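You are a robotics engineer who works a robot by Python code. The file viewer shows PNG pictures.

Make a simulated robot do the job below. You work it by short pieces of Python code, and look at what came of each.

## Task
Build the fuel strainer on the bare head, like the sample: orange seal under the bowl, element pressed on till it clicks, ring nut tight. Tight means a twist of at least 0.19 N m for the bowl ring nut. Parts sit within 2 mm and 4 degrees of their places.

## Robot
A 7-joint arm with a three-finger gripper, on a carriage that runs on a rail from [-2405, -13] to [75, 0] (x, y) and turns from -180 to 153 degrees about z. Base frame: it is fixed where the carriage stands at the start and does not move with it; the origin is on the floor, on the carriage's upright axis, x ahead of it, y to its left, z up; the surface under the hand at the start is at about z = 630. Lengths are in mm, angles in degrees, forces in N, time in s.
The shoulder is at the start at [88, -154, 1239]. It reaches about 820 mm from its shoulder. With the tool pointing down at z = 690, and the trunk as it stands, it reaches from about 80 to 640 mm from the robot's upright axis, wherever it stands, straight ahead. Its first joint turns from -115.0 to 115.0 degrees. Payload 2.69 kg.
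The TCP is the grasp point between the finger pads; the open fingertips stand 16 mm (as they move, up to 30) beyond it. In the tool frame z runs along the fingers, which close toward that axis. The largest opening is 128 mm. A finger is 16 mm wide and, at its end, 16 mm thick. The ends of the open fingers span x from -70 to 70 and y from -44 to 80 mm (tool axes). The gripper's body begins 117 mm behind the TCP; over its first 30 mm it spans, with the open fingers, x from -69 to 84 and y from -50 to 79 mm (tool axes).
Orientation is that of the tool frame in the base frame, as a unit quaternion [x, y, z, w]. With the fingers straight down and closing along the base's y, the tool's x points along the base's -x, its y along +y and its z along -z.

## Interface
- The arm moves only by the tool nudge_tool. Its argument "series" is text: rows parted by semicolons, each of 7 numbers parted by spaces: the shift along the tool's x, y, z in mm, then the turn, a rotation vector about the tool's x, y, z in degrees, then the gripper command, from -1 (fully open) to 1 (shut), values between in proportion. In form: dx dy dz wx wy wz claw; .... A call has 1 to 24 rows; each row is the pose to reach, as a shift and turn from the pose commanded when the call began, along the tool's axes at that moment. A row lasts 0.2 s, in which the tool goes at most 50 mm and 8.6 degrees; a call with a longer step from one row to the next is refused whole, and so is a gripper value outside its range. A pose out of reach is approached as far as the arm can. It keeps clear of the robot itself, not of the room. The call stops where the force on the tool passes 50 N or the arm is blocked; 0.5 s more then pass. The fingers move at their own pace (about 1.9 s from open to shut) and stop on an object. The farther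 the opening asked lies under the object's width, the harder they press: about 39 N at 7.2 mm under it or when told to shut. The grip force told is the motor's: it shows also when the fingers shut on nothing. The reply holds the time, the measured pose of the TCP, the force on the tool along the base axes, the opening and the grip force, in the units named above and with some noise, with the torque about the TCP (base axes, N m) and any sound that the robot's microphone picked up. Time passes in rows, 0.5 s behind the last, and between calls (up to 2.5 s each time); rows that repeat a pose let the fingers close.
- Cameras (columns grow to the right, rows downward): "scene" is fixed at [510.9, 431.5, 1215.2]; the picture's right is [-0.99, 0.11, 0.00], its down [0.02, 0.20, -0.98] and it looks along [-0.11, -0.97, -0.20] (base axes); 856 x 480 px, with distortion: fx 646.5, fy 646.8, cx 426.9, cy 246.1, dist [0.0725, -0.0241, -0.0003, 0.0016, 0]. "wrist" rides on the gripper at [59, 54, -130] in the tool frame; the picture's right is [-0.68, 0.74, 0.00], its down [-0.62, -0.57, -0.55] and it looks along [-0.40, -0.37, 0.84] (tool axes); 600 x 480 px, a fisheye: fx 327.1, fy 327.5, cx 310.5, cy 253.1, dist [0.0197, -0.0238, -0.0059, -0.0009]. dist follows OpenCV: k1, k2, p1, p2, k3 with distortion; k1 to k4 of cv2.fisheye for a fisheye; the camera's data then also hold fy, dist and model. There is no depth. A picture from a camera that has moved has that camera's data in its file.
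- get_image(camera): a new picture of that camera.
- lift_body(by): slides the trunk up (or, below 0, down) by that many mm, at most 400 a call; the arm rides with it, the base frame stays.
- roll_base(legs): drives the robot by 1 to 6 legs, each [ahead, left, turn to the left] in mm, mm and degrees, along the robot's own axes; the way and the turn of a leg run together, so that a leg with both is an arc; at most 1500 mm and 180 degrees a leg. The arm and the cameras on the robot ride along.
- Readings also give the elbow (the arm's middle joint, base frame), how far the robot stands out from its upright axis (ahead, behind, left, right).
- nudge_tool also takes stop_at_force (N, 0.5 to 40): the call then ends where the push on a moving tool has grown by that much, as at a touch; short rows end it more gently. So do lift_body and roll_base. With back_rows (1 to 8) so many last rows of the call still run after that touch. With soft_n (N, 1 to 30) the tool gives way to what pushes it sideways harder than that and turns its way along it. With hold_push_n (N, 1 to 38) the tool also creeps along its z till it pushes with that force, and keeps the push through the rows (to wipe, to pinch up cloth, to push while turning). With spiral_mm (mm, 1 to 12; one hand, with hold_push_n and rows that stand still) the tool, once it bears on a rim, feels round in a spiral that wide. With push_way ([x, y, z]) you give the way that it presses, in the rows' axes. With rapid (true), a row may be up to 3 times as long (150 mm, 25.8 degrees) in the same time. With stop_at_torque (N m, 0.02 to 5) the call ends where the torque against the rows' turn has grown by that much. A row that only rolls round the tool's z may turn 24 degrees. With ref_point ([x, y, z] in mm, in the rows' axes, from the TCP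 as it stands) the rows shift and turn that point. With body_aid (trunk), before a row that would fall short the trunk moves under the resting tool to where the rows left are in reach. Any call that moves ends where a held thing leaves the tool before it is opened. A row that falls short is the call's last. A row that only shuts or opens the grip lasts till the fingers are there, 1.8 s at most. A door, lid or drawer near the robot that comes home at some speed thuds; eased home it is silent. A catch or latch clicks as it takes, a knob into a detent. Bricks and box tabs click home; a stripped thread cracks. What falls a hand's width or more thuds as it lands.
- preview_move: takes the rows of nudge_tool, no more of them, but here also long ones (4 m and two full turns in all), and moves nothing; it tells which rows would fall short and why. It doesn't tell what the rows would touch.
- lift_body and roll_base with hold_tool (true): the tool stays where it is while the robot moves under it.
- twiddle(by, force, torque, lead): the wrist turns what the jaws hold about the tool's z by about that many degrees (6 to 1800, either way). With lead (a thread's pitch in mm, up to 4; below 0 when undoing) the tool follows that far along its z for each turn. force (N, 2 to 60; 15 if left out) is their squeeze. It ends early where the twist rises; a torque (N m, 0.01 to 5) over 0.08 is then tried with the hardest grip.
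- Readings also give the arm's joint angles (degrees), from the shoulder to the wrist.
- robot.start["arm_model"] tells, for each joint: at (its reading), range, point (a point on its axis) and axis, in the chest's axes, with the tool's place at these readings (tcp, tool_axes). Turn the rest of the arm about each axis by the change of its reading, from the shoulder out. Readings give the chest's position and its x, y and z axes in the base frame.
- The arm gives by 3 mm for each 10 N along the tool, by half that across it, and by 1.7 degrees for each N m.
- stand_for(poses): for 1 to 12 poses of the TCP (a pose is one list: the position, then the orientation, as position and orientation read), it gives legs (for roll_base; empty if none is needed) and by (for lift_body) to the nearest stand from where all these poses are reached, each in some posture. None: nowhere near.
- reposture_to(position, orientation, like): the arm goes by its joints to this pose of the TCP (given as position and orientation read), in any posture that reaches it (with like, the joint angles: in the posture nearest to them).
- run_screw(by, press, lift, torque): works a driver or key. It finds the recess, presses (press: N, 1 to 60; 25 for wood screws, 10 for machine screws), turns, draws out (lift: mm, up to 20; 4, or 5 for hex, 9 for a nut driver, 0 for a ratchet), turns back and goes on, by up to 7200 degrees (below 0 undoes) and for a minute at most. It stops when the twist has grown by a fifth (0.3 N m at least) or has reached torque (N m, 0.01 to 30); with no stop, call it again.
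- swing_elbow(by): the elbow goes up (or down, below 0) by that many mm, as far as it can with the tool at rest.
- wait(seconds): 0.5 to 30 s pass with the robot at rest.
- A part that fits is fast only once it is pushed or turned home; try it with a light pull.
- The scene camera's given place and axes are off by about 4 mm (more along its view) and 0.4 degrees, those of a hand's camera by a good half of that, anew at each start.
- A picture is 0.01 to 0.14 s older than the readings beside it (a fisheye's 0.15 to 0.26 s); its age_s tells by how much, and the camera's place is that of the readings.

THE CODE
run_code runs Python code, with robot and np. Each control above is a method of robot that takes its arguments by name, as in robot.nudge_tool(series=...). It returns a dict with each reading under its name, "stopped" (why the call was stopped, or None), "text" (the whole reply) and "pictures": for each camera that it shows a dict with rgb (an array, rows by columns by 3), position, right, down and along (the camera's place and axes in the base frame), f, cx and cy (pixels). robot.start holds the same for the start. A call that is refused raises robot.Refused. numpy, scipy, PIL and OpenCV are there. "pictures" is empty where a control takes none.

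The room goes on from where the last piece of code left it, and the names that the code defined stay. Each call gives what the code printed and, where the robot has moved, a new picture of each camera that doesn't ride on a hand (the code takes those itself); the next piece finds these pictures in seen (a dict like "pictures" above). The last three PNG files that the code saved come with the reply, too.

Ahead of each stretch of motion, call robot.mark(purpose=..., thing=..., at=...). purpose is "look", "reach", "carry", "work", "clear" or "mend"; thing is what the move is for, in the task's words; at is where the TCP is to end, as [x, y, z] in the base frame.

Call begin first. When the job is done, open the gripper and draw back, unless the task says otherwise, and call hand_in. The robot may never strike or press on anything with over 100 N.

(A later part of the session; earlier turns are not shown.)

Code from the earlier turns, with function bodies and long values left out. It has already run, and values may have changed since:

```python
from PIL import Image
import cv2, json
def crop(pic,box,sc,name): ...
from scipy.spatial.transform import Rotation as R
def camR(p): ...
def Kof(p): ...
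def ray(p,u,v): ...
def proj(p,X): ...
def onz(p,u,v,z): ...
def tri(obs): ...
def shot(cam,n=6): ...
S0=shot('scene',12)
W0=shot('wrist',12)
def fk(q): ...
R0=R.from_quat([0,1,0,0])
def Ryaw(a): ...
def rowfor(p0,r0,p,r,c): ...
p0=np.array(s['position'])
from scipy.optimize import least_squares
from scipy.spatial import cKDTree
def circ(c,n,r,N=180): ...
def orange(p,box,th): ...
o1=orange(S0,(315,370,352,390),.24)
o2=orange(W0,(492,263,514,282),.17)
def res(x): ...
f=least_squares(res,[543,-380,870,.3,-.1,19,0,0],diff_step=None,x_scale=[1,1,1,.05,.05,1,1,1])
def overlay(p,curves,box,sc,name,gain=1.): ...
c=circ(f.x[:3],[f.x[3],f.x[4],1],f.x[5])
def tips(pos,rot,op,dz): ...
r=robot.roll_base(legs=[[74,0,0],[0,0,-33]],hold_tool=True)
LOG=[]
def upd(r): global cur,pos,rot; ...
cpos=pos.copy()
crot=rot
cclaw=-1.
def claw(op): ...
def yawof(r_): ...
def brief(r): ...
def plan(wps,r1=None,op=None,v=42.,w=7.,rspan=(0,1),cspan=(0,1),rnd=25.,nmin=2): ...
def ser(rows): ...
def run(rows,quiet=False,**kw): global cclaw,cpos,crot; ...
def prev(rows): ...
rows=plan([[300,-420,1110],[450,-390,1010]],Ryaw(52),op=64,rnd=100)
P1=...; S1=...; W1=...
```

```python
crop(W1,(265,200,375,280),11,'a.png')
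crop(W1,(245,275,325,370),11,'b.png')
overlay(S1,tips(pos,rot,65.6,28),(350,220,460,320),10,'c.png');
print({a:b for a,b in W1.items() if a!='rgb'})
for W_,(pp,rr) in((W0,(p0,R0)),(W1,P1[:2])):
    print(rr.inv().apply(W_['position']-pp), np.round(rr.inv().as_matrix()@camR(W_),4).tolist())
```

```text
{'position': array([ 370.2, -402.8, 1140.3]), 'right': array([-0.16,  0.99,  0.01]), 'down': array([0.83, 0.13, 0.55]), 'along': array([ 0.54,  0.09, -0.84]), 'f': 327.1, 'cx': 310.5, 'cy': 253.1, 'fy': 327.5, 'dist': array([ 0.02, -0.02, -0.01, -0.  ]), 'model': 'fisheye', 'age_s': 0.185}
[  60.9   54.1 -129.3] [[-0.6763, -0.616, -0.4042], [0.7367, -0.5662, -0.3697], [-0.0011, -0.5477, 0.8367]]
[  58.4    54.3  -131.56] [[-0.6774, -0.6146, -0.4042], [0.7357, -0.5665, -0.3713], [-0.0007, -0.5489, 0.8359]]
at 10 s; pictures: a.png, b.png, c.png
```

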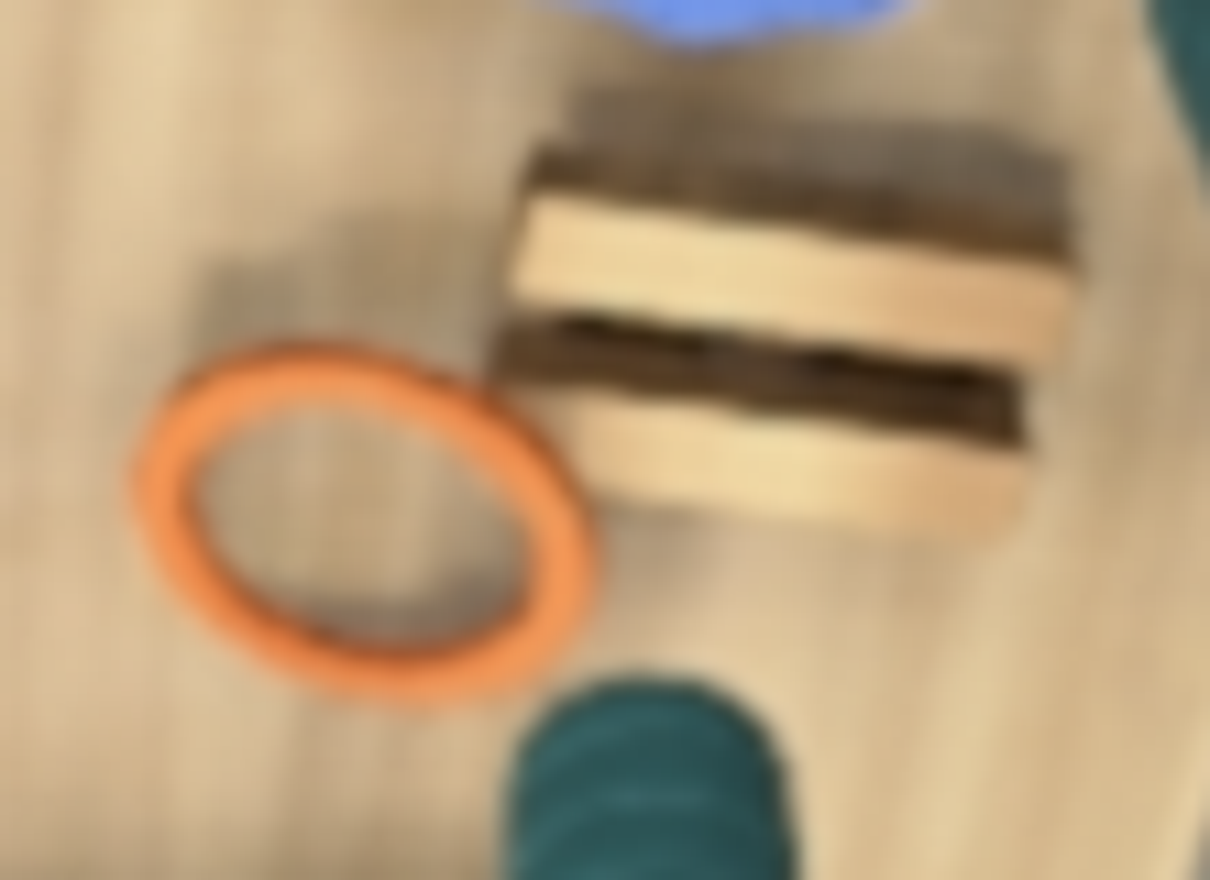

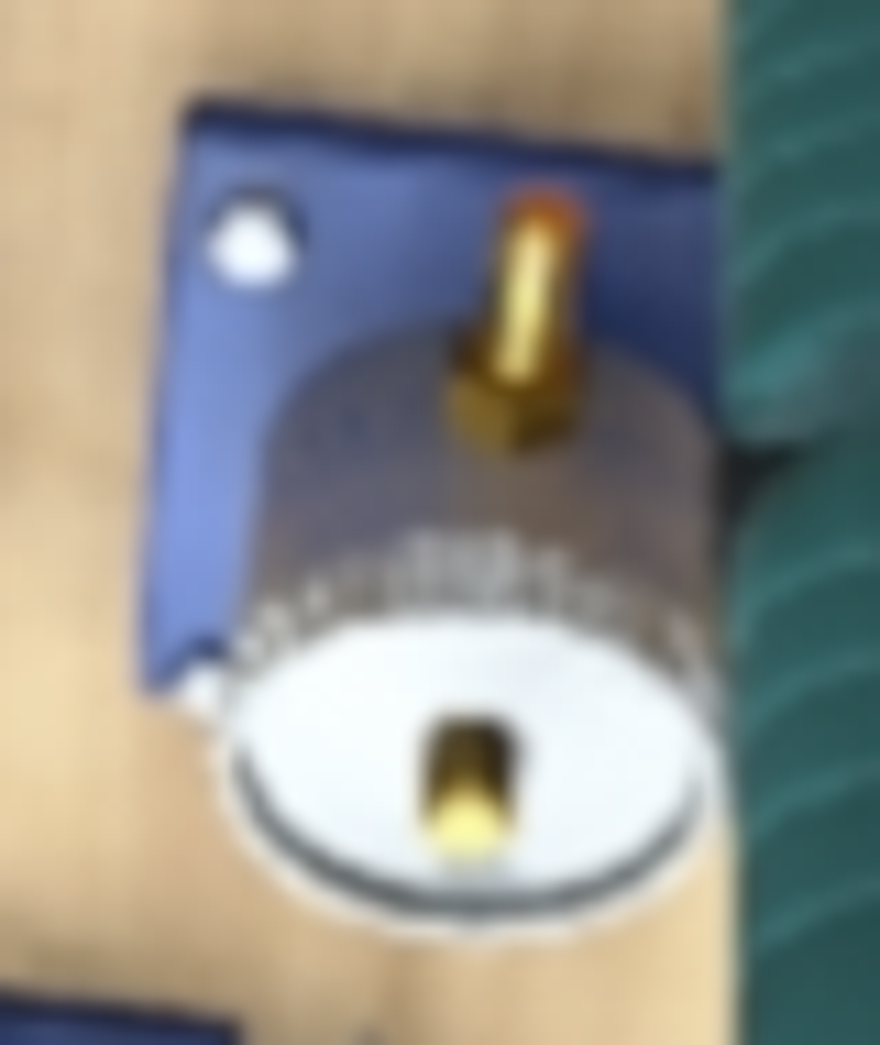

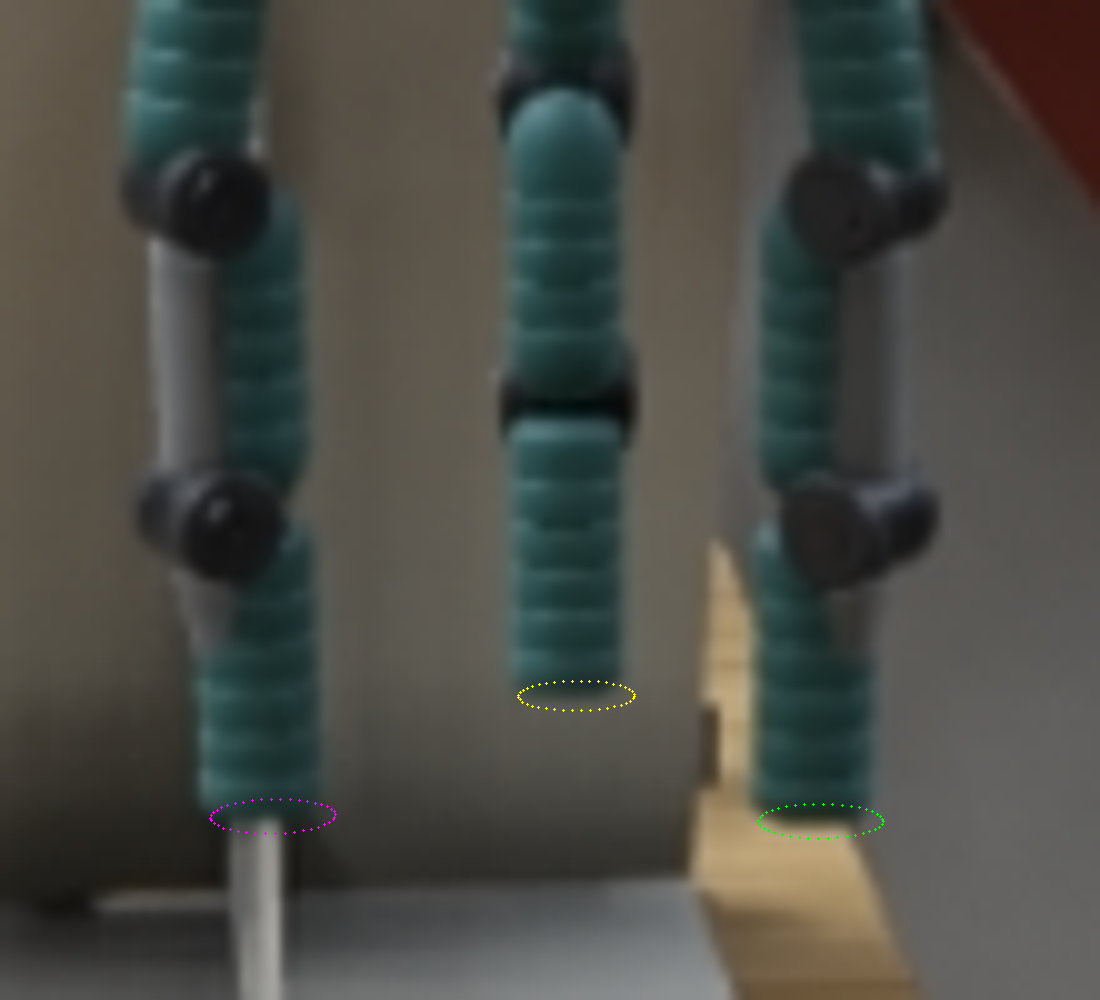

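```python
from scipy.ndimage import map_coordinates, gaussian_filter, gaussian_filter1d
CN=np.array([59.3,54.3,-130.3]); RN=R.from_matrix(R0.inv().as_matrix()@camR(W0))
RN=R.from_quat([RN.as_quat(),R.from_matrix(P1[1].inv().as_matrix()@camR(W1)).as_quat()]).mean()
def mkcam(p,position,Rm):
    q=dict(p);M=Rm.as_matrix();q['position']=np.array(position);q['right'],q['down'],q['along']=M[:,0],M[:,1],M[:,2];return q
def toolcam(p,m): return mkcam(p,CN+m[:3],R.from_rotvec(np.radians(m[3:6]))*RN)
def toolpose(p):
    Rt=R.from_matrix(camR(p))*RN.inv(); return p['position']-Rt.apply(CN),Rt
def teal(p):
    a=p['rgb'].astype(float); return a[...,0]
def edge_search(img,q,nrm,L=4,sign=0):
    t=np.arange(-L,L+.01,.2);out=[];st=[]
    for a,n in zip(q,nrm):
        xs=a[0]+t*n[0];ys=a[1]+t*n[1]
        if img.ndim==2:
            g=gaussian_filter1d(map_coordinates(img,[ys,xs],order=1),2.5,order=1,mode='nearest')*5
            g=np.abs(g) if sign==0 else g*sign
        else:
            g=np.linalg.norm([gaussian_filter1d(map_coordinates(img[...,k],[ys,xs],order=1),2.5,order=1,mode='nearest')*5 for k in range(3)],axis=0)
        i=int(np.argmax(g))
        if 0<i<len(t)-1:
            dd=.5*(g[i-1]-g[i+1])/(g[i-1]-2*g[i]+g[i+1]-1e-9);out.append(a+(t[i]+.2*dd)*n);st.append(g[i])
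        else: out.append(a);st.append(0)
    return np.array(out),np.array(st)
def normals(q):
    t=np.gradient(q,axis=0);n=np.c_[t[:,1],-t[:,0]];return n/np.linalg.norm(n,axis=1)[:,None]
def finger_curves(C,rad,tz,fr=8.,ln=(16,18,22)):
    out=[]
    for a,l in zip(np.radians([90,210,330]),ln):
        c=rad*np.array([np.cos(a),np.sin(a)]);d=C[:2]-c;D=np.linalg.norm(d);b=np.arctan2(d[1],d[0]);h=np.arccos(fr/D)
        for sg in(-1,1):
            out.append(np.array([[*(c+fr*np.array([np.cos(b+sg*h),np.sin(b+sg*h)])),z] for z in np.linspace(tz-l,tz-3,10)]))
        out.append(np.array([[*(c+fr*np.array([np.cos(b+t),np.sin(b+t)])),tz] for t in np.linspace(-h*.85,h*.85,16)]))
    return out
# coarse: tip centres by hand
obsT=[(W0,72,[(427.5,131.5),(334.5,324),(169.5,187.5)]),(W1,40.8,[(368,162.5),(324,272),(234.7,192)])]
def rs(x):
    o=[]
    for i,(W_,rad,uv) in enumerate(obsT):
        X=[[rad*np.cos(a),rad*np.sin(a),x[6+i]] for a in np.radians([90,210,330])]
        o.append((proj(toolcam(W_,x),X)-uv).ravel())
    return np.r_[np.concatenate(o),x[:3]/2.5,x[3:6]/.25,(x[6]-15.5)/.5]
f=least_squares(rs,[0,0,0,0,0,0,16,28.]);print(f.x,f.fun)
x=np.r_[f.x,72,40.8,8]
for it in range(3):
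    E=[]
    for i,W_ in enumerate((W0,W1)):
        cam=toolcam(W_,x);e=[]
        for c in finger_curves(cam['position'],x[8+i],x[6+i],x[10]):
            q=proj(cam,c);n=normals(q);pt,st=edge_search(W_['rgb'].astype(float),q,n,3);e.append((pt,n,st>10))
        E.append(e)
    def rs(x):
        o=[]
        for i,W_ in enumerate((W0,W1)):
            cam=toolcam(W_,x)
            for c,(pt,n,ok) in zip(finger_curves(cam['position'],x[8+i],x[6+i],x[10]),E[i]):
                o.append((((proj(cam,c)-pt)*n).sum(1))[ok])
        return np.r_[np.concatenate(o),x[:3]/2.5,x[3:6]/.25,(x[6]-15.3)/.7,(x[8]-72)/.2]
    f=least_squares(rs,x,loss='soft_l1');x=f.x;print(x,np.std(f.fun))
MNT=x[:6].copy()
for i,(W_,nm) in enumerate(((W0,'a.png'),(W1,'b.png'))):
    cam=toolcam(W_,x);overlay(cam,finger_curves(cam['position'],x[8+i],x[6+i],x[10]),(120,100,480,380) if i==0 else (200,130,420,320),3.5 if i==0 else 5.5,nm)
for L_ in LOG:
    t,Rm,_=fk(L_['joint angles']);A=np.array(L_['chest axes']).T;print(A@t+L_['chest position'],L_['position'])
print(toolpose(W1)[0],toolpose(W0)[0])
```

```text
[-2.9  -1.83  2.81  0.05 -0.11 -0.05 15.39 29.6 ] [-1.15 -0.29 -0.1   0.5   0.33  0.23  0.9   0.49  0.02 -0.2   0.15 -0.46
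 -1.16 -0.73  1.12  0.2  -0.46 -0.19 -0.22]
[-3.93 -1.4   0.9   0.02  0.12  0.08 15.23 28.32 72.03 40.98  7.79] 0.637824128031816
[-4.02 -1.36  0.85  0.03  0.14  0.09 15.24 28.29 72.03 40.97  7.79] 0.6474886264297449
[-4.05 -1.31  0.83  0.04  0.15  0.1  15.24 28.28 72.03 40.96  7.78] 0.6412469435082595
[ 103.05 -484.94 1188.42] [101.7, -484.0, 1189.7]
[ 450.17 -390.49 1008.47] [449.0, -389.9, 1008.8]
[ 449.65 -389.27 1010.12] [  93.39 -483.47 1189.24]
at 10 s; pictures: a.png, b.png
```

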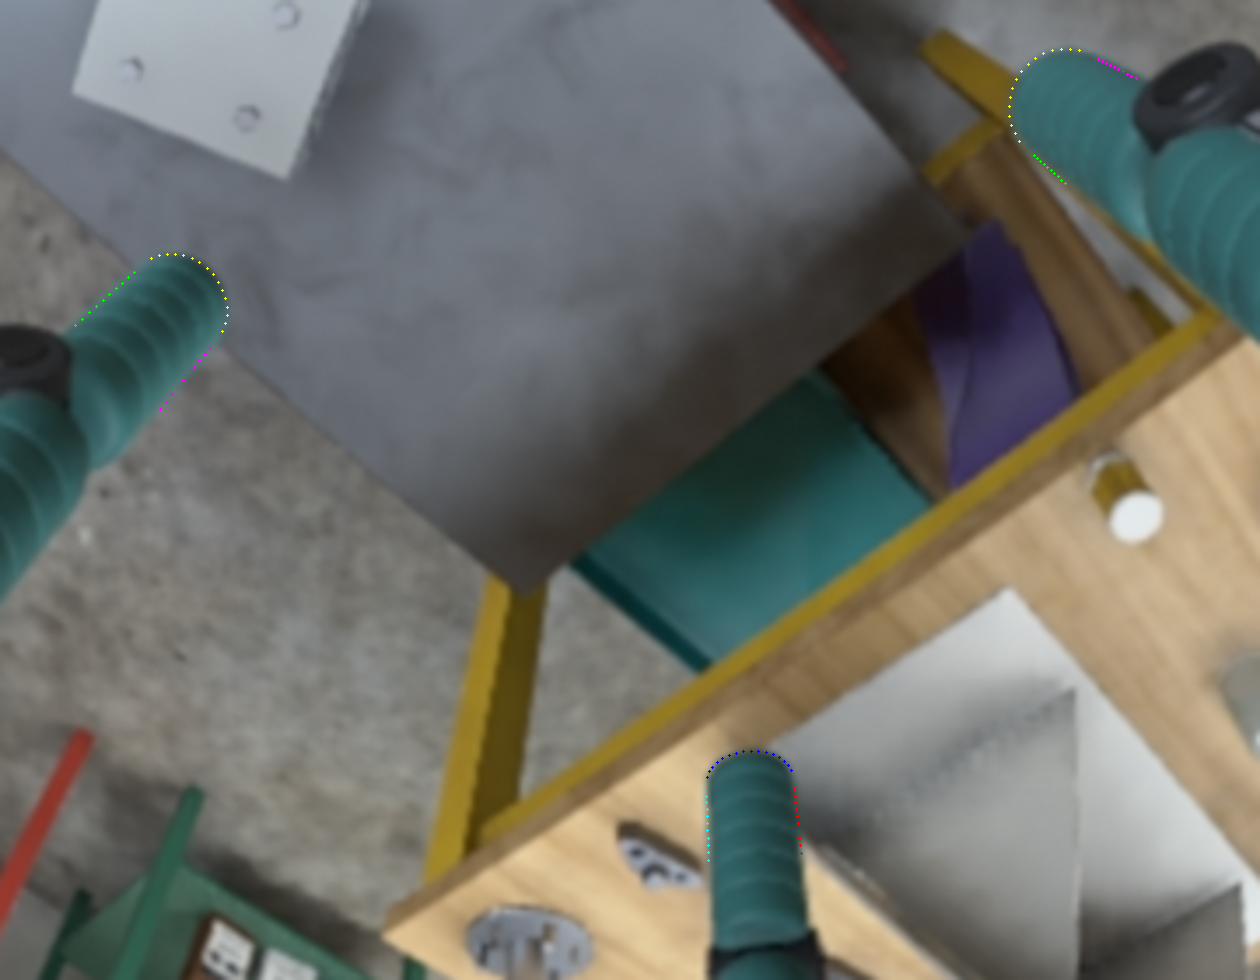

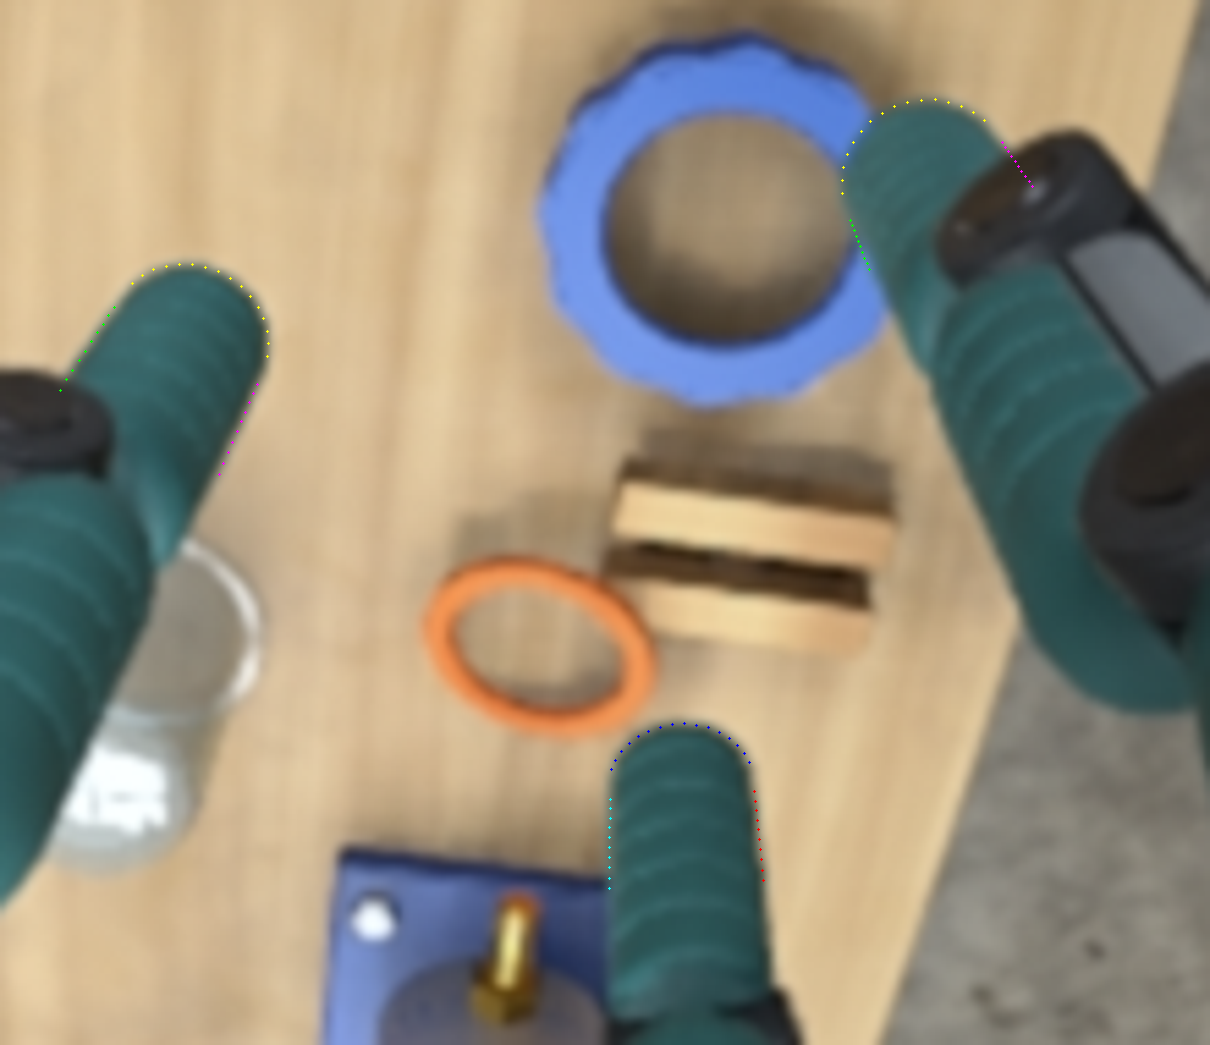

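```python
def fixw(p):
    t,Rt=toolpose(p);c=toolcam(p,MNT);return mkcam(p,t+Rt.apply(c['position']),Rt*R.from_matrix(camR(c)))
SM=np.zeros(6)
def fixs(p,m=None):
    m=SM if m is None else m
    return mkcam(p,p['position']+m[:3],R.from_rotvec(np.radians(m[3:6]))*R.from_matrix(camR(p)))
w0,w1=fixw(W0),fixw(W1)
OBS={'tcorner':{'w1':(430.5,76),'s':(481,410)},
'bcorner':{'w1':(158.5,79),'s':(430.7,343.5),'w0':(408,267.8)},
'blk1':{'w1':(362.2,223.9),'s':(361.9,395.4)},'blk2':{'w1':(360.4,233.3),'s':(353.9,395.6)},
'blk3':{'w1':(358,240.2),'s':(347.75,396.25)},'blk4':{'w1':(356.1,249.3),'s':(339.6,396.7)},
'spigot':{'w1':(287,349.8),'s':(256.2,351.6)},
'elem':{'w1':(235.7,62.2),'s':(449.5,337.7),'w0':(444.2,247.3)},
'nut':{'w1':(332.8,171.5),'s':(397,379.8),'w0':(497.8,240.7)},
'seal':{'w1':(297.7,247.2),'s':(333.3,380.8),'w0':(504,272.3)},
'bowl':{'w1':(220,273.5),'s':(327.5,331.5),'w0':(484,309)},
}
VW={'w0':w0,'w1':w1}
t1,r1=toolpose(W1);t0,r0=toolpose(W0)
def tippts(t,r_,rad,tz): return [t+r_.apply([rad*np.cos(a),rad*np.sin(a),tz]) for a in np.radians([90,210,330])]
KNOWN=list(zip(tippts(t1,r1,40.9,28.3),[(431,300.3),(375.5,299.8),(406,287.3)]))+list(zip(tippts(t0,r0,72,15.3),[(668.3,144.3),(593,141.3),(674,140.5)]))
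def BA():
    global SM,PT,VC
    names=list(OBS);vs=list(VW)
    X0=[tri([((S0 if k=='s' else VW[k]),*uv) for k,uv in OBS[n].items()])[0] for n in names]
    def cams(x):
        C={'s':fixs(S0,x[:6])}
        for i,k in enumerate(vs): C[k]=fixs(VW[k],x[6+6*i:12+6*i])
        return C
    o=6+6*len(vs)
    def rs(x):
        C=cams(x);out=[x[:3]/[3,5,3],x[3:6]/.3]
        for i in range(len(vs)): out+= [x[6+6*i:9+6*i]/.5,x[9+6*i:12+6*i]/.12]
        for j,n in enumerate(names):
            for k,uv in OBS[n].items(): out.append((proj(C[k],x[o+3*j:o+3*j+3])[0]-uv)/(.5 if n!='bowl' else 1.5))
        for X,uv in KNOWN: out.append((proj(C['s'],X)[0]-uv)/.6)
        return np.concatenate(out)
    f=least_squares(rs,np.r_[np.zeros(o),np.ravel(X0)],loss='soft_l1');x=f.x
    SM=x[:6];VC=cams(x);PT={n:x[o+3*j:o+3*j+3] for j,n in enumerate(names)}
    print(x[:o].reshape(-1,6),np.std(f.fun))
    for n in names: print(n,PT[n],[ (proj(VC[k],PT[n])[0]-uv).round(1).tolist() for k,uv in OBS[n].items()])
    print([(proj(VC['s'],X)[0]-uv).round(1).tolist() for X,uv in KNOWN])
BA()
def ochan(p):
    a=p['rgb'].astype(float);return (a[...,0]-a[...,1])
def torus_sil(cam,c,n,Rm,rt,N=72):
    cl=circ(c,n,Rm,N);tg=np.roll(cl,-1,0)-np.roll(cl,1,0);v=cl-cam['position'];b=np.cross(tg,v);b/=np.linalg.norm(b,axis=1)[:,None]
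    if ((cl-c)*b).sum()<0:b=-b
    return cl+rt*b,cl-rt*b
def fit_edges(x,views,model,prior=None,L=3,th=4,its=4,chan=None,masks=None,fs=.5):
    x=np.array(x,float)
    for it in range(its):
        E=[]
        for i,cam in enumerate(views):
            img=cam['rgb'].astype(float) if chan is None else chan(cam);e=[]
            for c in model(cam,x,i):
                q=proj(cam,c);n=normals(q);pt,st=edge_search(img,q,n,L if it<2 else min(L,2));ok=st>th
                if masks is not None and masks[i] is not None: ok&=map_coordinates(masks[i].astype(float),[q[:,1],q[:,0]],order=0)>.5
                e.append((pt,n,ok))
            E.append(e)
        def rs(x):
            o=[((proj(cam,c)-pt)*n).sum(1)[ok] for i,cam in enumerate(views) for c,(pt,n,ok) in zip(model(cam,x,i),E[i])]
            return np.r_[np.concatenate(o),prior(x) if prior else []]
        f=least_squares(rs,x,loss='soft_l1',f_scale=fs);x=f.x
    print('fit',np.round(x,3).tolist(),'rms',np.std(f.fun).round(2),len(f.fun));return x
sealm=lambda cam,x,i: torus_sil(cam,x[:3],[x[3],x[4],1],x[5],x[6])[:1 if cam['model']!='fisheye' else 2]
xs=fit_edges([*PT['seal'],.28,-.2,19,2.5],[VC['w1'],VC['s'],VC['w0']],sealm,L=2,chan=ochan)
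overlay(VC['w1'],sealm(VC['w1'],xs,0),(265,200,375,280),9,'a.png');overlay(VC['s'],sealm(VC['s'],xs,0),(305,360,375,415),12,'b.png');
```

```text
[[-0.2  -1.79  0.57  0.15 -0.03 -0.07]
 [ 0.14 -0.06  0.11 -0.02 -0.21 -0.07]
 [ 0.14 -0.02 -0.07 -0.01 -0.01  0.04]] 0.42016935281716195
tcorner [ 362.75 -298.8   859.43] [[-0.0, 0.1], [0.1, -0.0]]
bcorner [ 397.74 -527.42  863.32] [[-0.0, 0.2], [0.2, -0.1], [-0.1, -0.3]]
blk1 [ 507.48 -329.46  871.78] [[-0.0, 0.1], [0.1, 0.1]]
blk2 [ 517.36 -328.9   872.29] [[-0.0, 0.1], [0.1, 0.1]]
blk3 [ 525.22 -329.27  871.83] [[0.0, -0.1], [-0.1, -0.0]]
blk4 [ 535.35 -328.75  872.1 ] [[0.1, -0.2], [-0.2, -0.1]]
spigot [ 641.56 -381.87  916.03] [[0.1, -0.4], [-0.3, -0.3]]
elem [ 379.68 -452.22  898.33] [[-0.1, -0.1], [-0.1, 0.1], [0.2, 0.1]]
nut [ 460.98 -366.62  874.01] [[-0.0, 0.1], [0.3, 0.2], [0.1, 0.5]]
seal [ 544.29 -385.02  869.05] [[0.1, 0.2], [0.3, 0.1], [-0.4, 0.1]]
bowl [ 553.38 -452.42  913.96] [[-0.5, -0.2], [0.2, 0.5], [2.4, 0.2]]
[[-0.5, -0.2], [-0.0, -0.2], [0.0, 0.2], [-0.1, -0.1], [-0.0, 0.3], [0.0, 0.0]]
fit [544.403, -385.194, 869.822, 0.261, -0.222, 18.282, 2.688] rms 0.45 360
at 10 s; pictures: a.png, b.png
```

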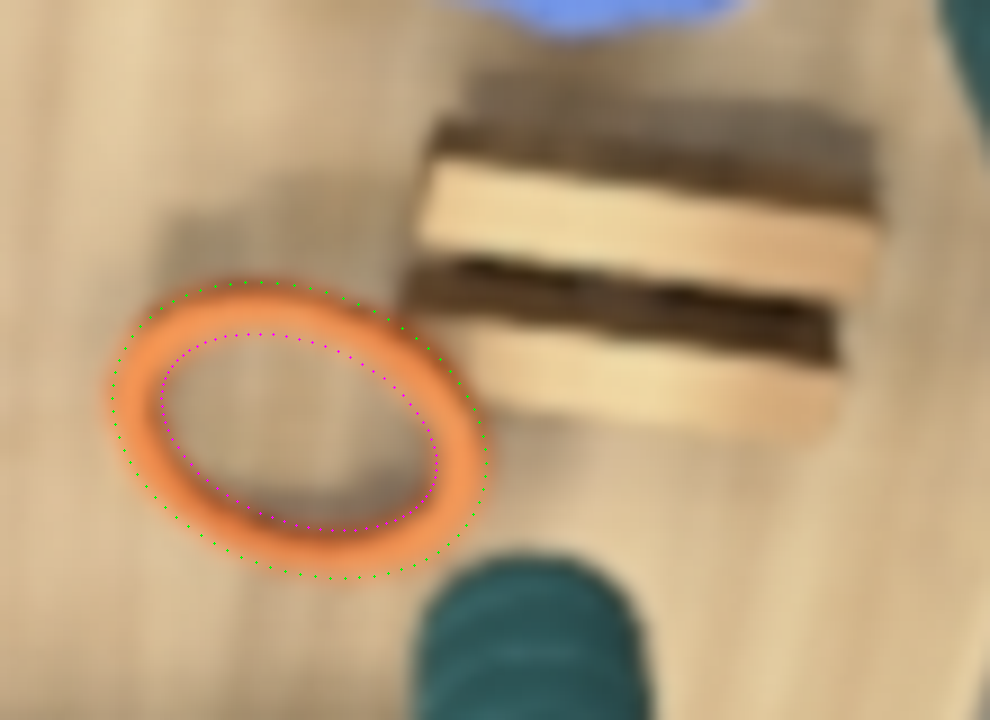

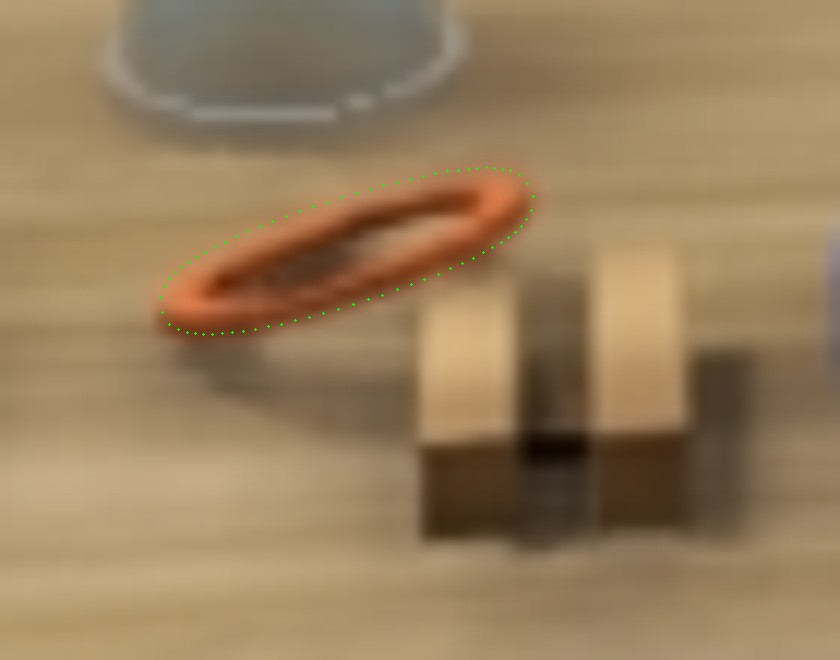

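```python
sc_=VC['s']
def arc(c,r,a0,a1,N=40):
    t=np.radians(np.linspace(a0,a1,N));return np.array(c,float)+np.c_[r*np.cos(t),r*np.sin(t),0*t]
def limbs(cam,c,r0,r1,z0,z1,N=14):
    d=cam['position'][:2]-np.array(c[:2]);D=np.linalg.norm(d);b=np.arctan2(d[1],d[0]);h=np.arccos(min(r0/D,1));out=[]
    for sg in(-1,1):
        out.append(np.array([[c[0]+r_*np.cos(b+sg*h),c[1]+r_*np.sin(b+sg*h),z] for r_,z in zip(np.linspace(r0,r1,N),np.linspace(z0,z1,N))]))
    return out
B=[553.3,-454.5]
cur_=[arc([*B,860],21,0,360,60),arc([*B,863],21,0,360,60),arc([*B,912],16.5,0,360,60)]
i1=overlay(sc_,cur_,(300,320,355,378),12,None);i2=overlay(VC['w1'],cur_,(190,218,260,295),696/77,None)
Image.fromarray(np.hstack([i1,i2[:696]])).save('a.png')
H=[641.6,-381.9]
cur_=[arc([*H,909],25.5,0,360,60),arc([*H,909],22.5,0,360,60),arc([*H,905],22.5,180,360,30)]
i1=overlay(sc_,cur_,(230,340,285,398),12,None);i2=overlay(VC['w1'],cur_,(258,310,316,368),12,None)
Image.fromarray(np.hstack([i1,i2])).save('b.png')
for uv in[(313.1,217.2),(310.4,226.6),(309,234)]: print(onz(VC['w1'],*uv,872))
```

```text
[ 507.83 -375.88  872.  ]
[ 517.9  -376.77  872.  ]
[ 525.95 -376.82  872.  ]
at 10 s; pictures: a.png, b.png
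```

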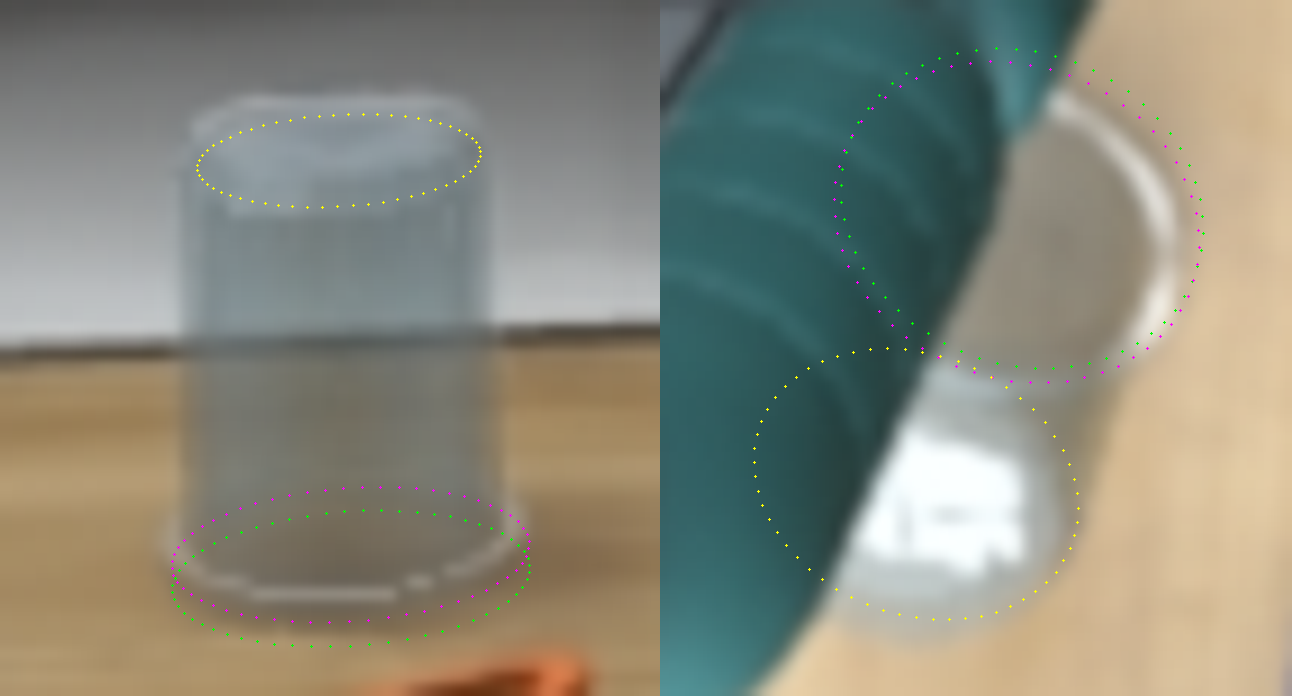

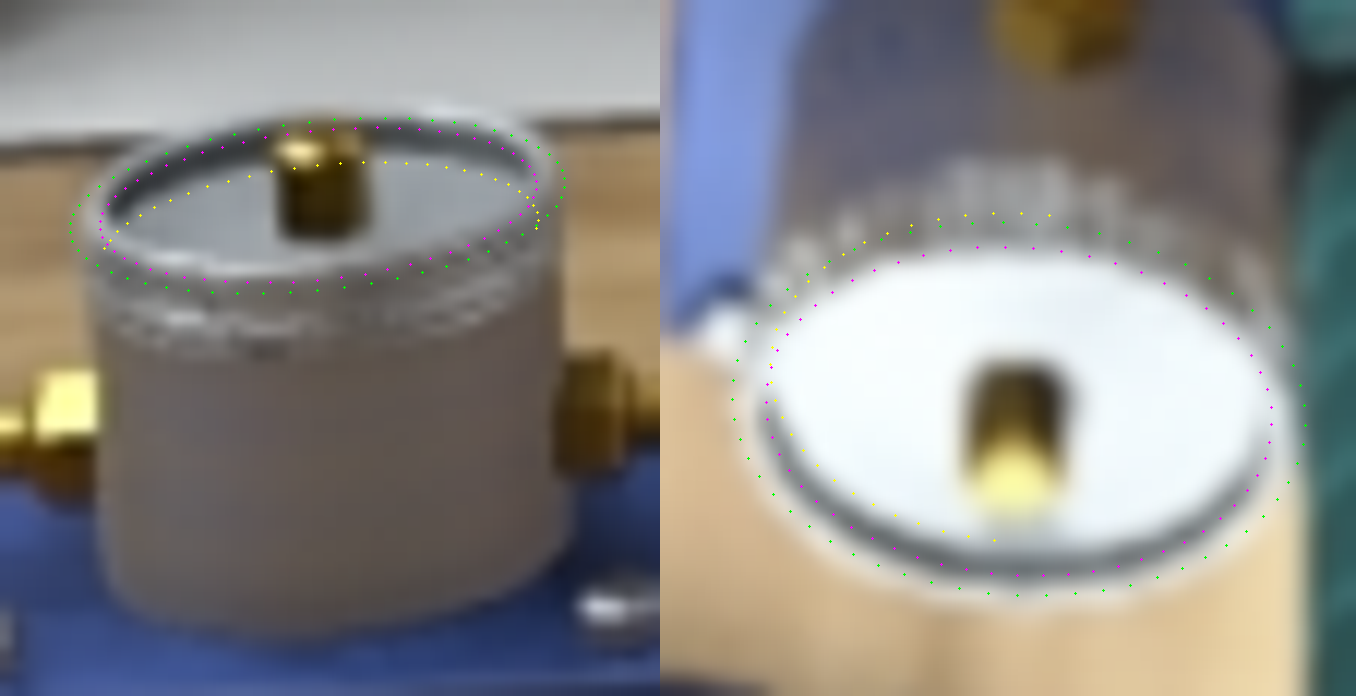

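```python
from scipy.optimize import minimize
B=np.array([554.3,-457.3])
def Rtilt(n,yaw):
    n=np.array(n,float);n/=np.linalg.norm(n);ax=np.cross([0,0,1],n);s_=np.linalg.norm(ax)
    return (R.from_rotvec(ax/s_*np.arcsin(s_)) if s_>1e-9 else R.identity())*Ryaw(yaw)
tt=np.linspace(0,2*np.pi,48,endpoint=False)
def fpts(op):
    tip=[];body=[]
    for a in np.radians([90,210,330]):
        e=np.array([np.cos(a),np.sin(a),0]);g=np.array([-np.sin(a),np.cos(a),0]);c=e*(op/2+8);ring=np.c_[np.cos(tt),np.sin(tt),0*tt]
        tip.append(c+8*ring)
        for h in range(0,80,4):
            body.append(c+8*ring-[0,0,h])
            if h>24: body.append(c+8.5*e+6*ring-[0,0,h])
        for w_ in(-9.5,0,9.5): body.append(c+7.1*e+w_*g-[0,0,37.5]+7*(np.outer(np.cos(tt),e)+np.outer(np.sin(tt),[0,0,1])))
    return np.vstack(tip),np.vstack(body)
def evalg(Cs,ns,n,yaw,op=47):
    Rt=Rtilt(n,yaw);z=Rt.apply([0,0,1]);ns=np.array(ns)/np.linalg.norm(ns);dm=[]
    for o in(op,41.5):
        t=Rt.apply(fpts(o)[0])+Cs;blk=(t[:,0]<535.5)&(t[:,1]>-377)
        dm.append([(t[:,2]-860).min()/-z[2],((t[blk,2]-872).min()/-z[2]) if blk.any() else 99])
    d=np.min(dm);O=Cs+z*d;dep=[]
    for a in np.radians([90,210,330]):
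        p=O+Rt.apply(20.8*np.array([np.cos(a),np.sin(a),0]));dep.append(-(p-Cs)@ns)
    b=Rt.apply(fpts(op)[1])+O;rr=np.linalg.norm(b[:,:2]-B,axis=1)-18.7;hz=b[:,2]-914
    cl=np.where(hz<0,rr,np.hypot(np.maximum(rr,0),hz)).min()
    return np.array(dep),cl,np.array(dm).ravel(),O
ns=[.261,-.222,1];Cs=np.array([544.4,-385.2,868.5])
for yaw in(52,49.6,45,40,35):
  for n in([.261,-.222,1],[.24,-.204,1],[.22,-.204,1],[.2,-.204,1],[.25,-.18,1]):
    d,cl,dm,O=evalg(Cs,ns,n,yaw);print(yaw,n,d,round(cl,1),dm)
Rg=Rtilt([.24,-.204,1],47);T=Cs-Rg.apply([0,0,28.5])
for h in(0,30,60): print(robot.preview_move(series=rowfor(cpos,crot,T+[0,0,h],Rg,0))['text'])
print(robot.preview_move(series=rowfor(cpos,crot,T-Rg.apply([0,0,30]),Rg,0))['text'])
```

```text
52 [0.261, -0.222, 1] [0.47 0.47 0.47] -2.8 [0.47 4.35 0.97 3.4 ]
52 [0.24, -0.204, 1] [1.6  0.84 0.8 ] -1.8 [1.08 3.73 1.55 2.86]
52 [0.22, -0.204, 1] [1.9  0.48 0.86] -1.6 [1.08 3.37 1.55 2.54]
52 [0.2, -0.204, 1] [2.19 0.1  0.91] -1.5 [1.07 3.   1.55 2.22]
52 [0.25, -0.18, 1] [1.9  1.38 0.48] -0.8 [1.25 3.57 1.71 2.72]
49.6 [0.261, -0.222, 1] [0.84 0.84 0.84] -2.2 [0.84 4.35 1.32 3.41]
49.6 [0.24, -0.204, 1] [1.94 1.17 1.16] -1.2 [1.43 3.73 1.86 2.87]
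49.6 [0.22, -0.204, 1] [2.21 0.78 1.22] -0.9 [1.41 3.39 1.85 2.57]
49.6 [0.2, -0.204, 1] [2.47 0.38 1.26] -0.7 [1.37 3.04 1.83 2.26]
49.6 [0.25, -0.18, 1] [1.59 1.01 0.15] 0.5 [0.92 3.55 1.4  2.7 ]
45 [0.261, -0.222, 1] [0.12 0.12 0.12] -0.8 [0.12 4.32 0.65 3.38]
45 [0.24, -0.204, 1] [1.27 0.46 0.53] 0.4 [0.76 3.7  1.25 2.84]
45 [0.22, -0.204, 1] [2.23 0.78 1.33] 0.6 [1.45 3.39 1.88 2.57]
45 [0.2, -0.204, 1] [3.03 0.93 1.96] 1.1 [1.98 3.07 2.38 2.29]
45 [0.25, -0.18, 1] [ 1.    0.31 -0.44] 1.5 [0.29 3.45 0.83 2.62]
40 [0.261, -0.222, 1] [-0.64 -0.64 -0.64] 1.5 [-0.64  4.2  -0.04  3.27]
40 [0.24, -0.204, 1] [ 0.58 -0.27 -0.12] 2.3 [0.06 3.59 0.62 2.74]
40 [0.22, -0.204, 1] [1.52 0.05 0.72] 2.8 [0.77 3.32 1.26 2.5 ]
40 [0.2, -0.204, 1] [2.47 0.37 1.56] 3.2 [1.47 3.05 1.91 2.27]
40 [0.25, -0.18, 1] [ 0.4  -0.39 -1.04] 2.7 [-0.34  3.28  0.25  2.46]
35 [0.261, -0.222, 1] [-1.34 -1.34 -1.34] 3.4 [-1.34  4.   -0.67  3.09]
35 [0.24, -0.204, 1] [-0.08 -0.94 -0.72] 4.4 [-0.58  3.41  0.03  2.57]
35 [0.22, -0.204, 1] [ 0.85 -0.62  0.16] 5.0 [0.13 3.19 0.69 2.38]
35 [0.2, -0.204, 1] [ 1.78 -0.3   1.04] 5.6 [0.84 2.95 1.34 2.18]
35 [0.25, -0.18, 1] [-0.14 -1.04 -1.57] 4.8 [-0.92  3.04 -0.28  2.24]
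every row is in reach
every row is in reach
every row is in reach
every row is in reach
at 10 s; pictures: scene
```

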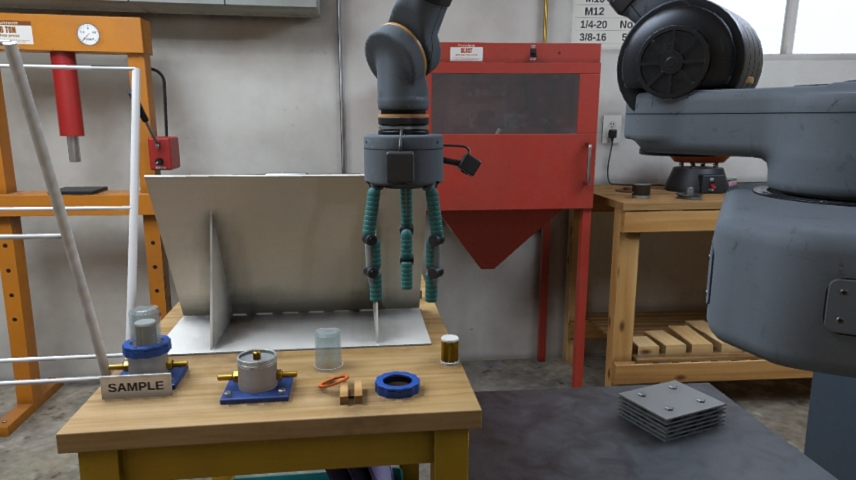

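```python
robot.mark(purpose='reach',thing='orange seal',at=[544.4,-385.2,891])
rows=plan([[535,-385.5,955],[544.4,-385.2,920]],Ryaw(-20),op=52,rnd=30,rspan=(0,.95))
SH={}
def look(k,n=6):
    W=shot('wrist',n);S=shot('scene',n);t,Rt=toolpose(W);SH[k]=dict(W=W,S=S,t=t,R=Rt,op=cur['opening'],cmd=cpos.copy(),pos=pos.copy(),rot=rot)
    print(k,'tool by cam',t,yawof(Rt));return fixw(W),fixs(S)
if prev(rows):
    run(rows);w2,s2=look('2')
    overlay(w2,sealm(w2,xs,0),(0,0,600,480),2,'a.png')
    overlay(w2,sealm(w2,xs,0),(220,120,400,280),6,'b.png')
```

```text
13 every row is in reach
stopped: None
time: 12.6
position: [544.4, -384.6, 920.3]
ft_force: [0.6, 0.6, -0.1]
ft_torque: [0.0, 0.0, -0.02]
opening: 51.0
gripper_force: 0.0
joint angles: [12.3, -5.8, 55.8, 97.1, -7.9, 31.7, -26.7]
joints allow a turn about the tool's z of: [210.0, -150.0]
chest position: [72.5, -0.3, 1257.7]
yaw -19.92 tool z [-0.0032, 0.0046, -1.0] cmd [ 544.4 -385.2  920. ]
2 tool by cam [ 545.05 -384.5   920.48] [-19.88   0.18   0.04]
at 13 s; pictures: scene, a.png, b.png
```

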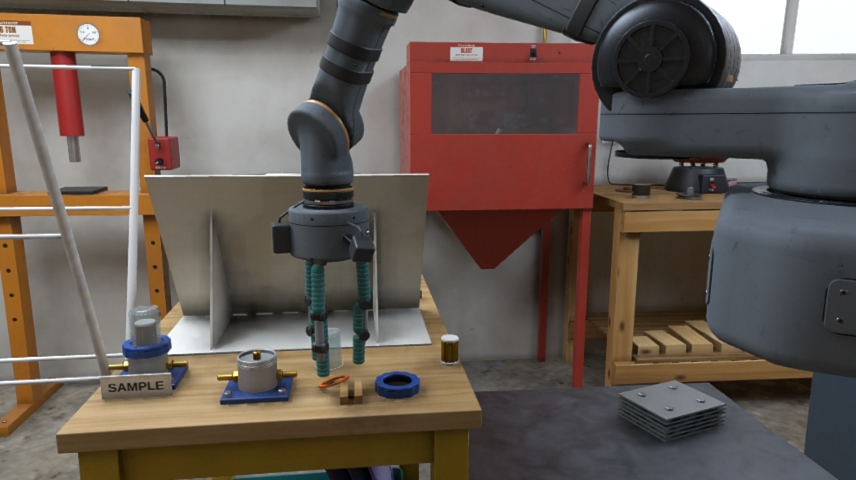

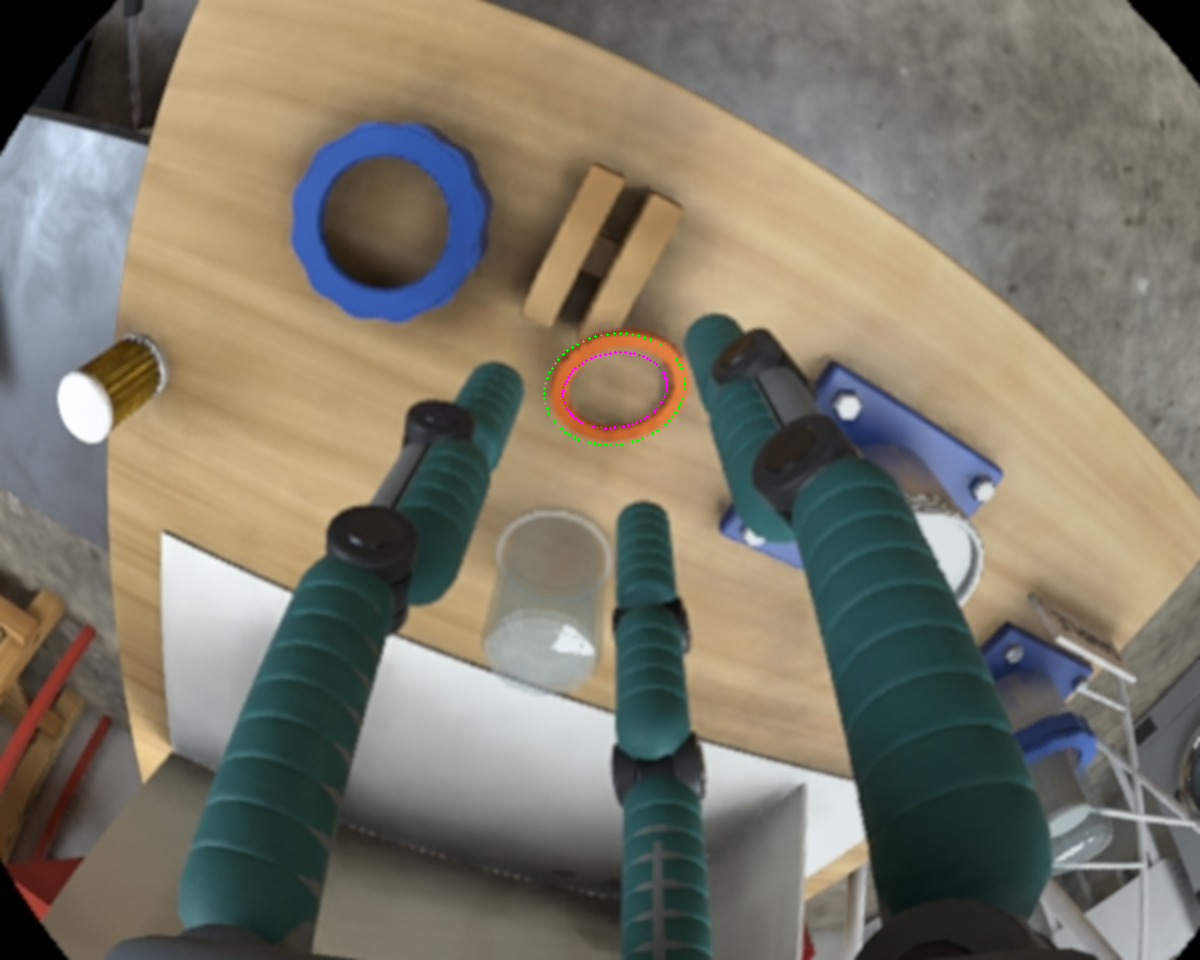

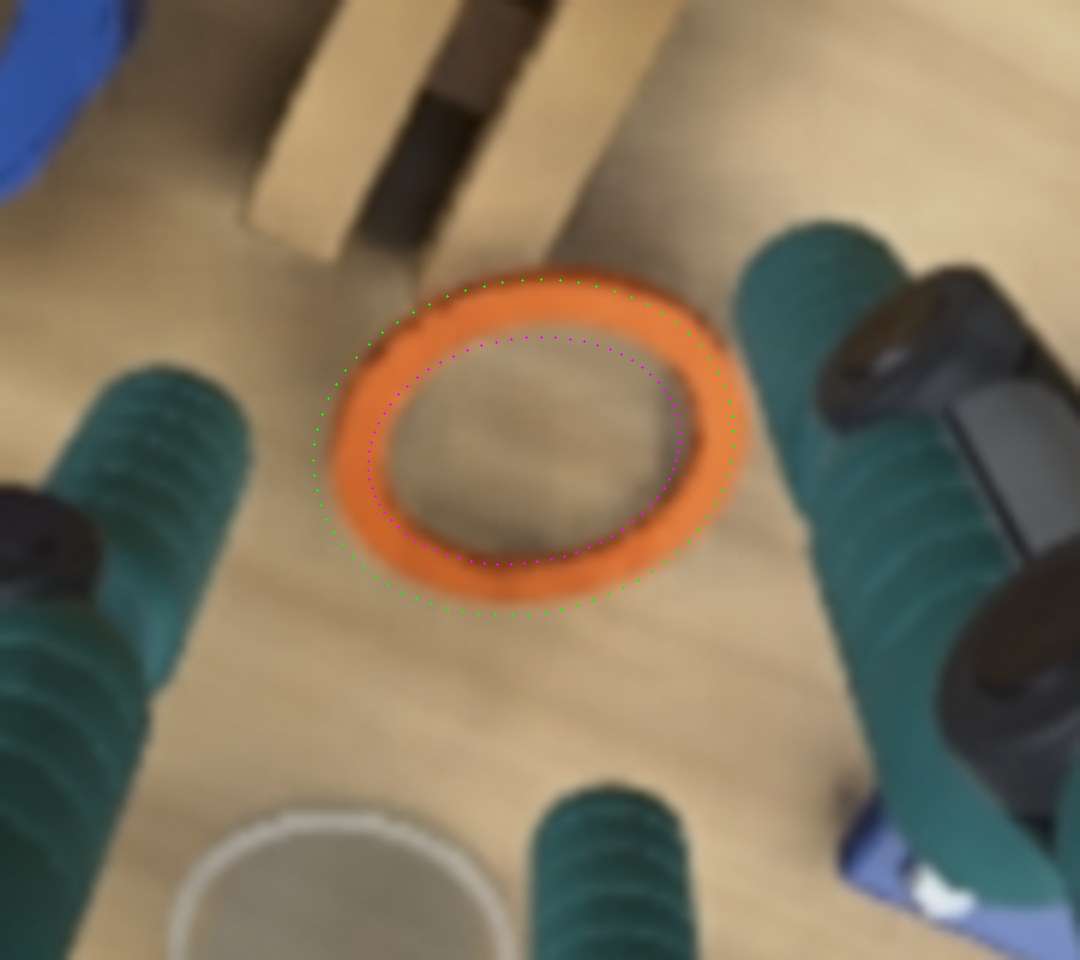

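```python
def best(k,wc=1.):
    h=SH[k];t=(h['t']+h['pos']+wc*h['cmd'])/(2+wc)
    qs=[h['R'].as_quat(),h['rot'].as_quat()]+([h['crot'].as_quat()] if 'crot' in h and wc else [])
    Rt=R.from_quat(qs).mean();c=toolcam(h['W'],MNT)
    return mkcam(h['W'],t+Rt.apply(c['position']),Rt*R.from_matrix(camR(c))),t,Rt
SH['2']['crot']=crot
SH['1']=dict(W=W1,S=S1,t=t1,R=r1,op=65.6,cmd=np.array([450,-390,1010.]),pos=P1[0],rot=P1[1],crot=Ryaw(52))
def look(k,n=6):
    W=shot('wrist',n);S=shot('scene',n);t,Rt=toolpose(W);SH[k]=dict(W=W,S=S,t=t,R=Rt,op=cur['opening'],cmd=cpos.copy(),pos=pos.copy(),rot=rot,crot=crot)
    print(k,'tool by cam',t,yawof(Rt));return best(k)[0],fixs(S)
w2=best('2')[0];w1=best('1')[0]
xs=fit_edges(xs+[1,1,0,0,0,0,0],[w2,w1,sc_],sealm,L=3,chan=ochan)
xs2=fit_edges(xs,[w2],sealm,L=3,chan=ochan,prior=lambda x:[(x[2]-868.3)*10])
def grid(p,box,sc,step=10,gain=1):
    a=np.clip(p['rgb']*float(gain),0,255).astype(np.uint8)
    im=np.array(Image.fromarray(a).crop(box).resize((int((box[2]-box[0])*sc),int((box[3]-box[1])*sc)),Image.BICUBIC))
    for u in range(-(-box[0]//step)*step,box[2],step):
        X=int((u-box[0]+.5)*sc);cv2.line(im,(X,0),(X,8),(0,255,0));cv2.putText(im,str(u),(X-14,22),0,.45,(0,255,0))
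    for v in range(-(-box[1]//step)*step,box[3],step):
        Y=int((v-box[1]+.5)*sc);cv2.line(im,(0,Y),(8,Y),(0,255,0));cv2.putText(im,str(v),(10,Y+4),0,.45,(0,255,0))
    return im
Image.fromarray(grid(w2,(135,50,355,180),6)).save('a.png')
Image.fromarray(grid(w2,(225,245,325,360),9)).save('b.png')
h=SH['2'];_,t2,r2=best('2')
overlay(s2,tips(t2,r2,51,29.3)+[sealm(s2,xs,0)[0]],(295,325,385,410),11,'c.png');
```

```text
fit [545.256, -384.825, 867.883, 0.269, -0.205, 18.423, 2.545] rms 0.67 360
fit [545.252, -384.323, 868.3, 0.28, -0.2, 18.376, 2.546] rms 0.3 145
at 13 s; pictures: a.png, b.png, c.png
```

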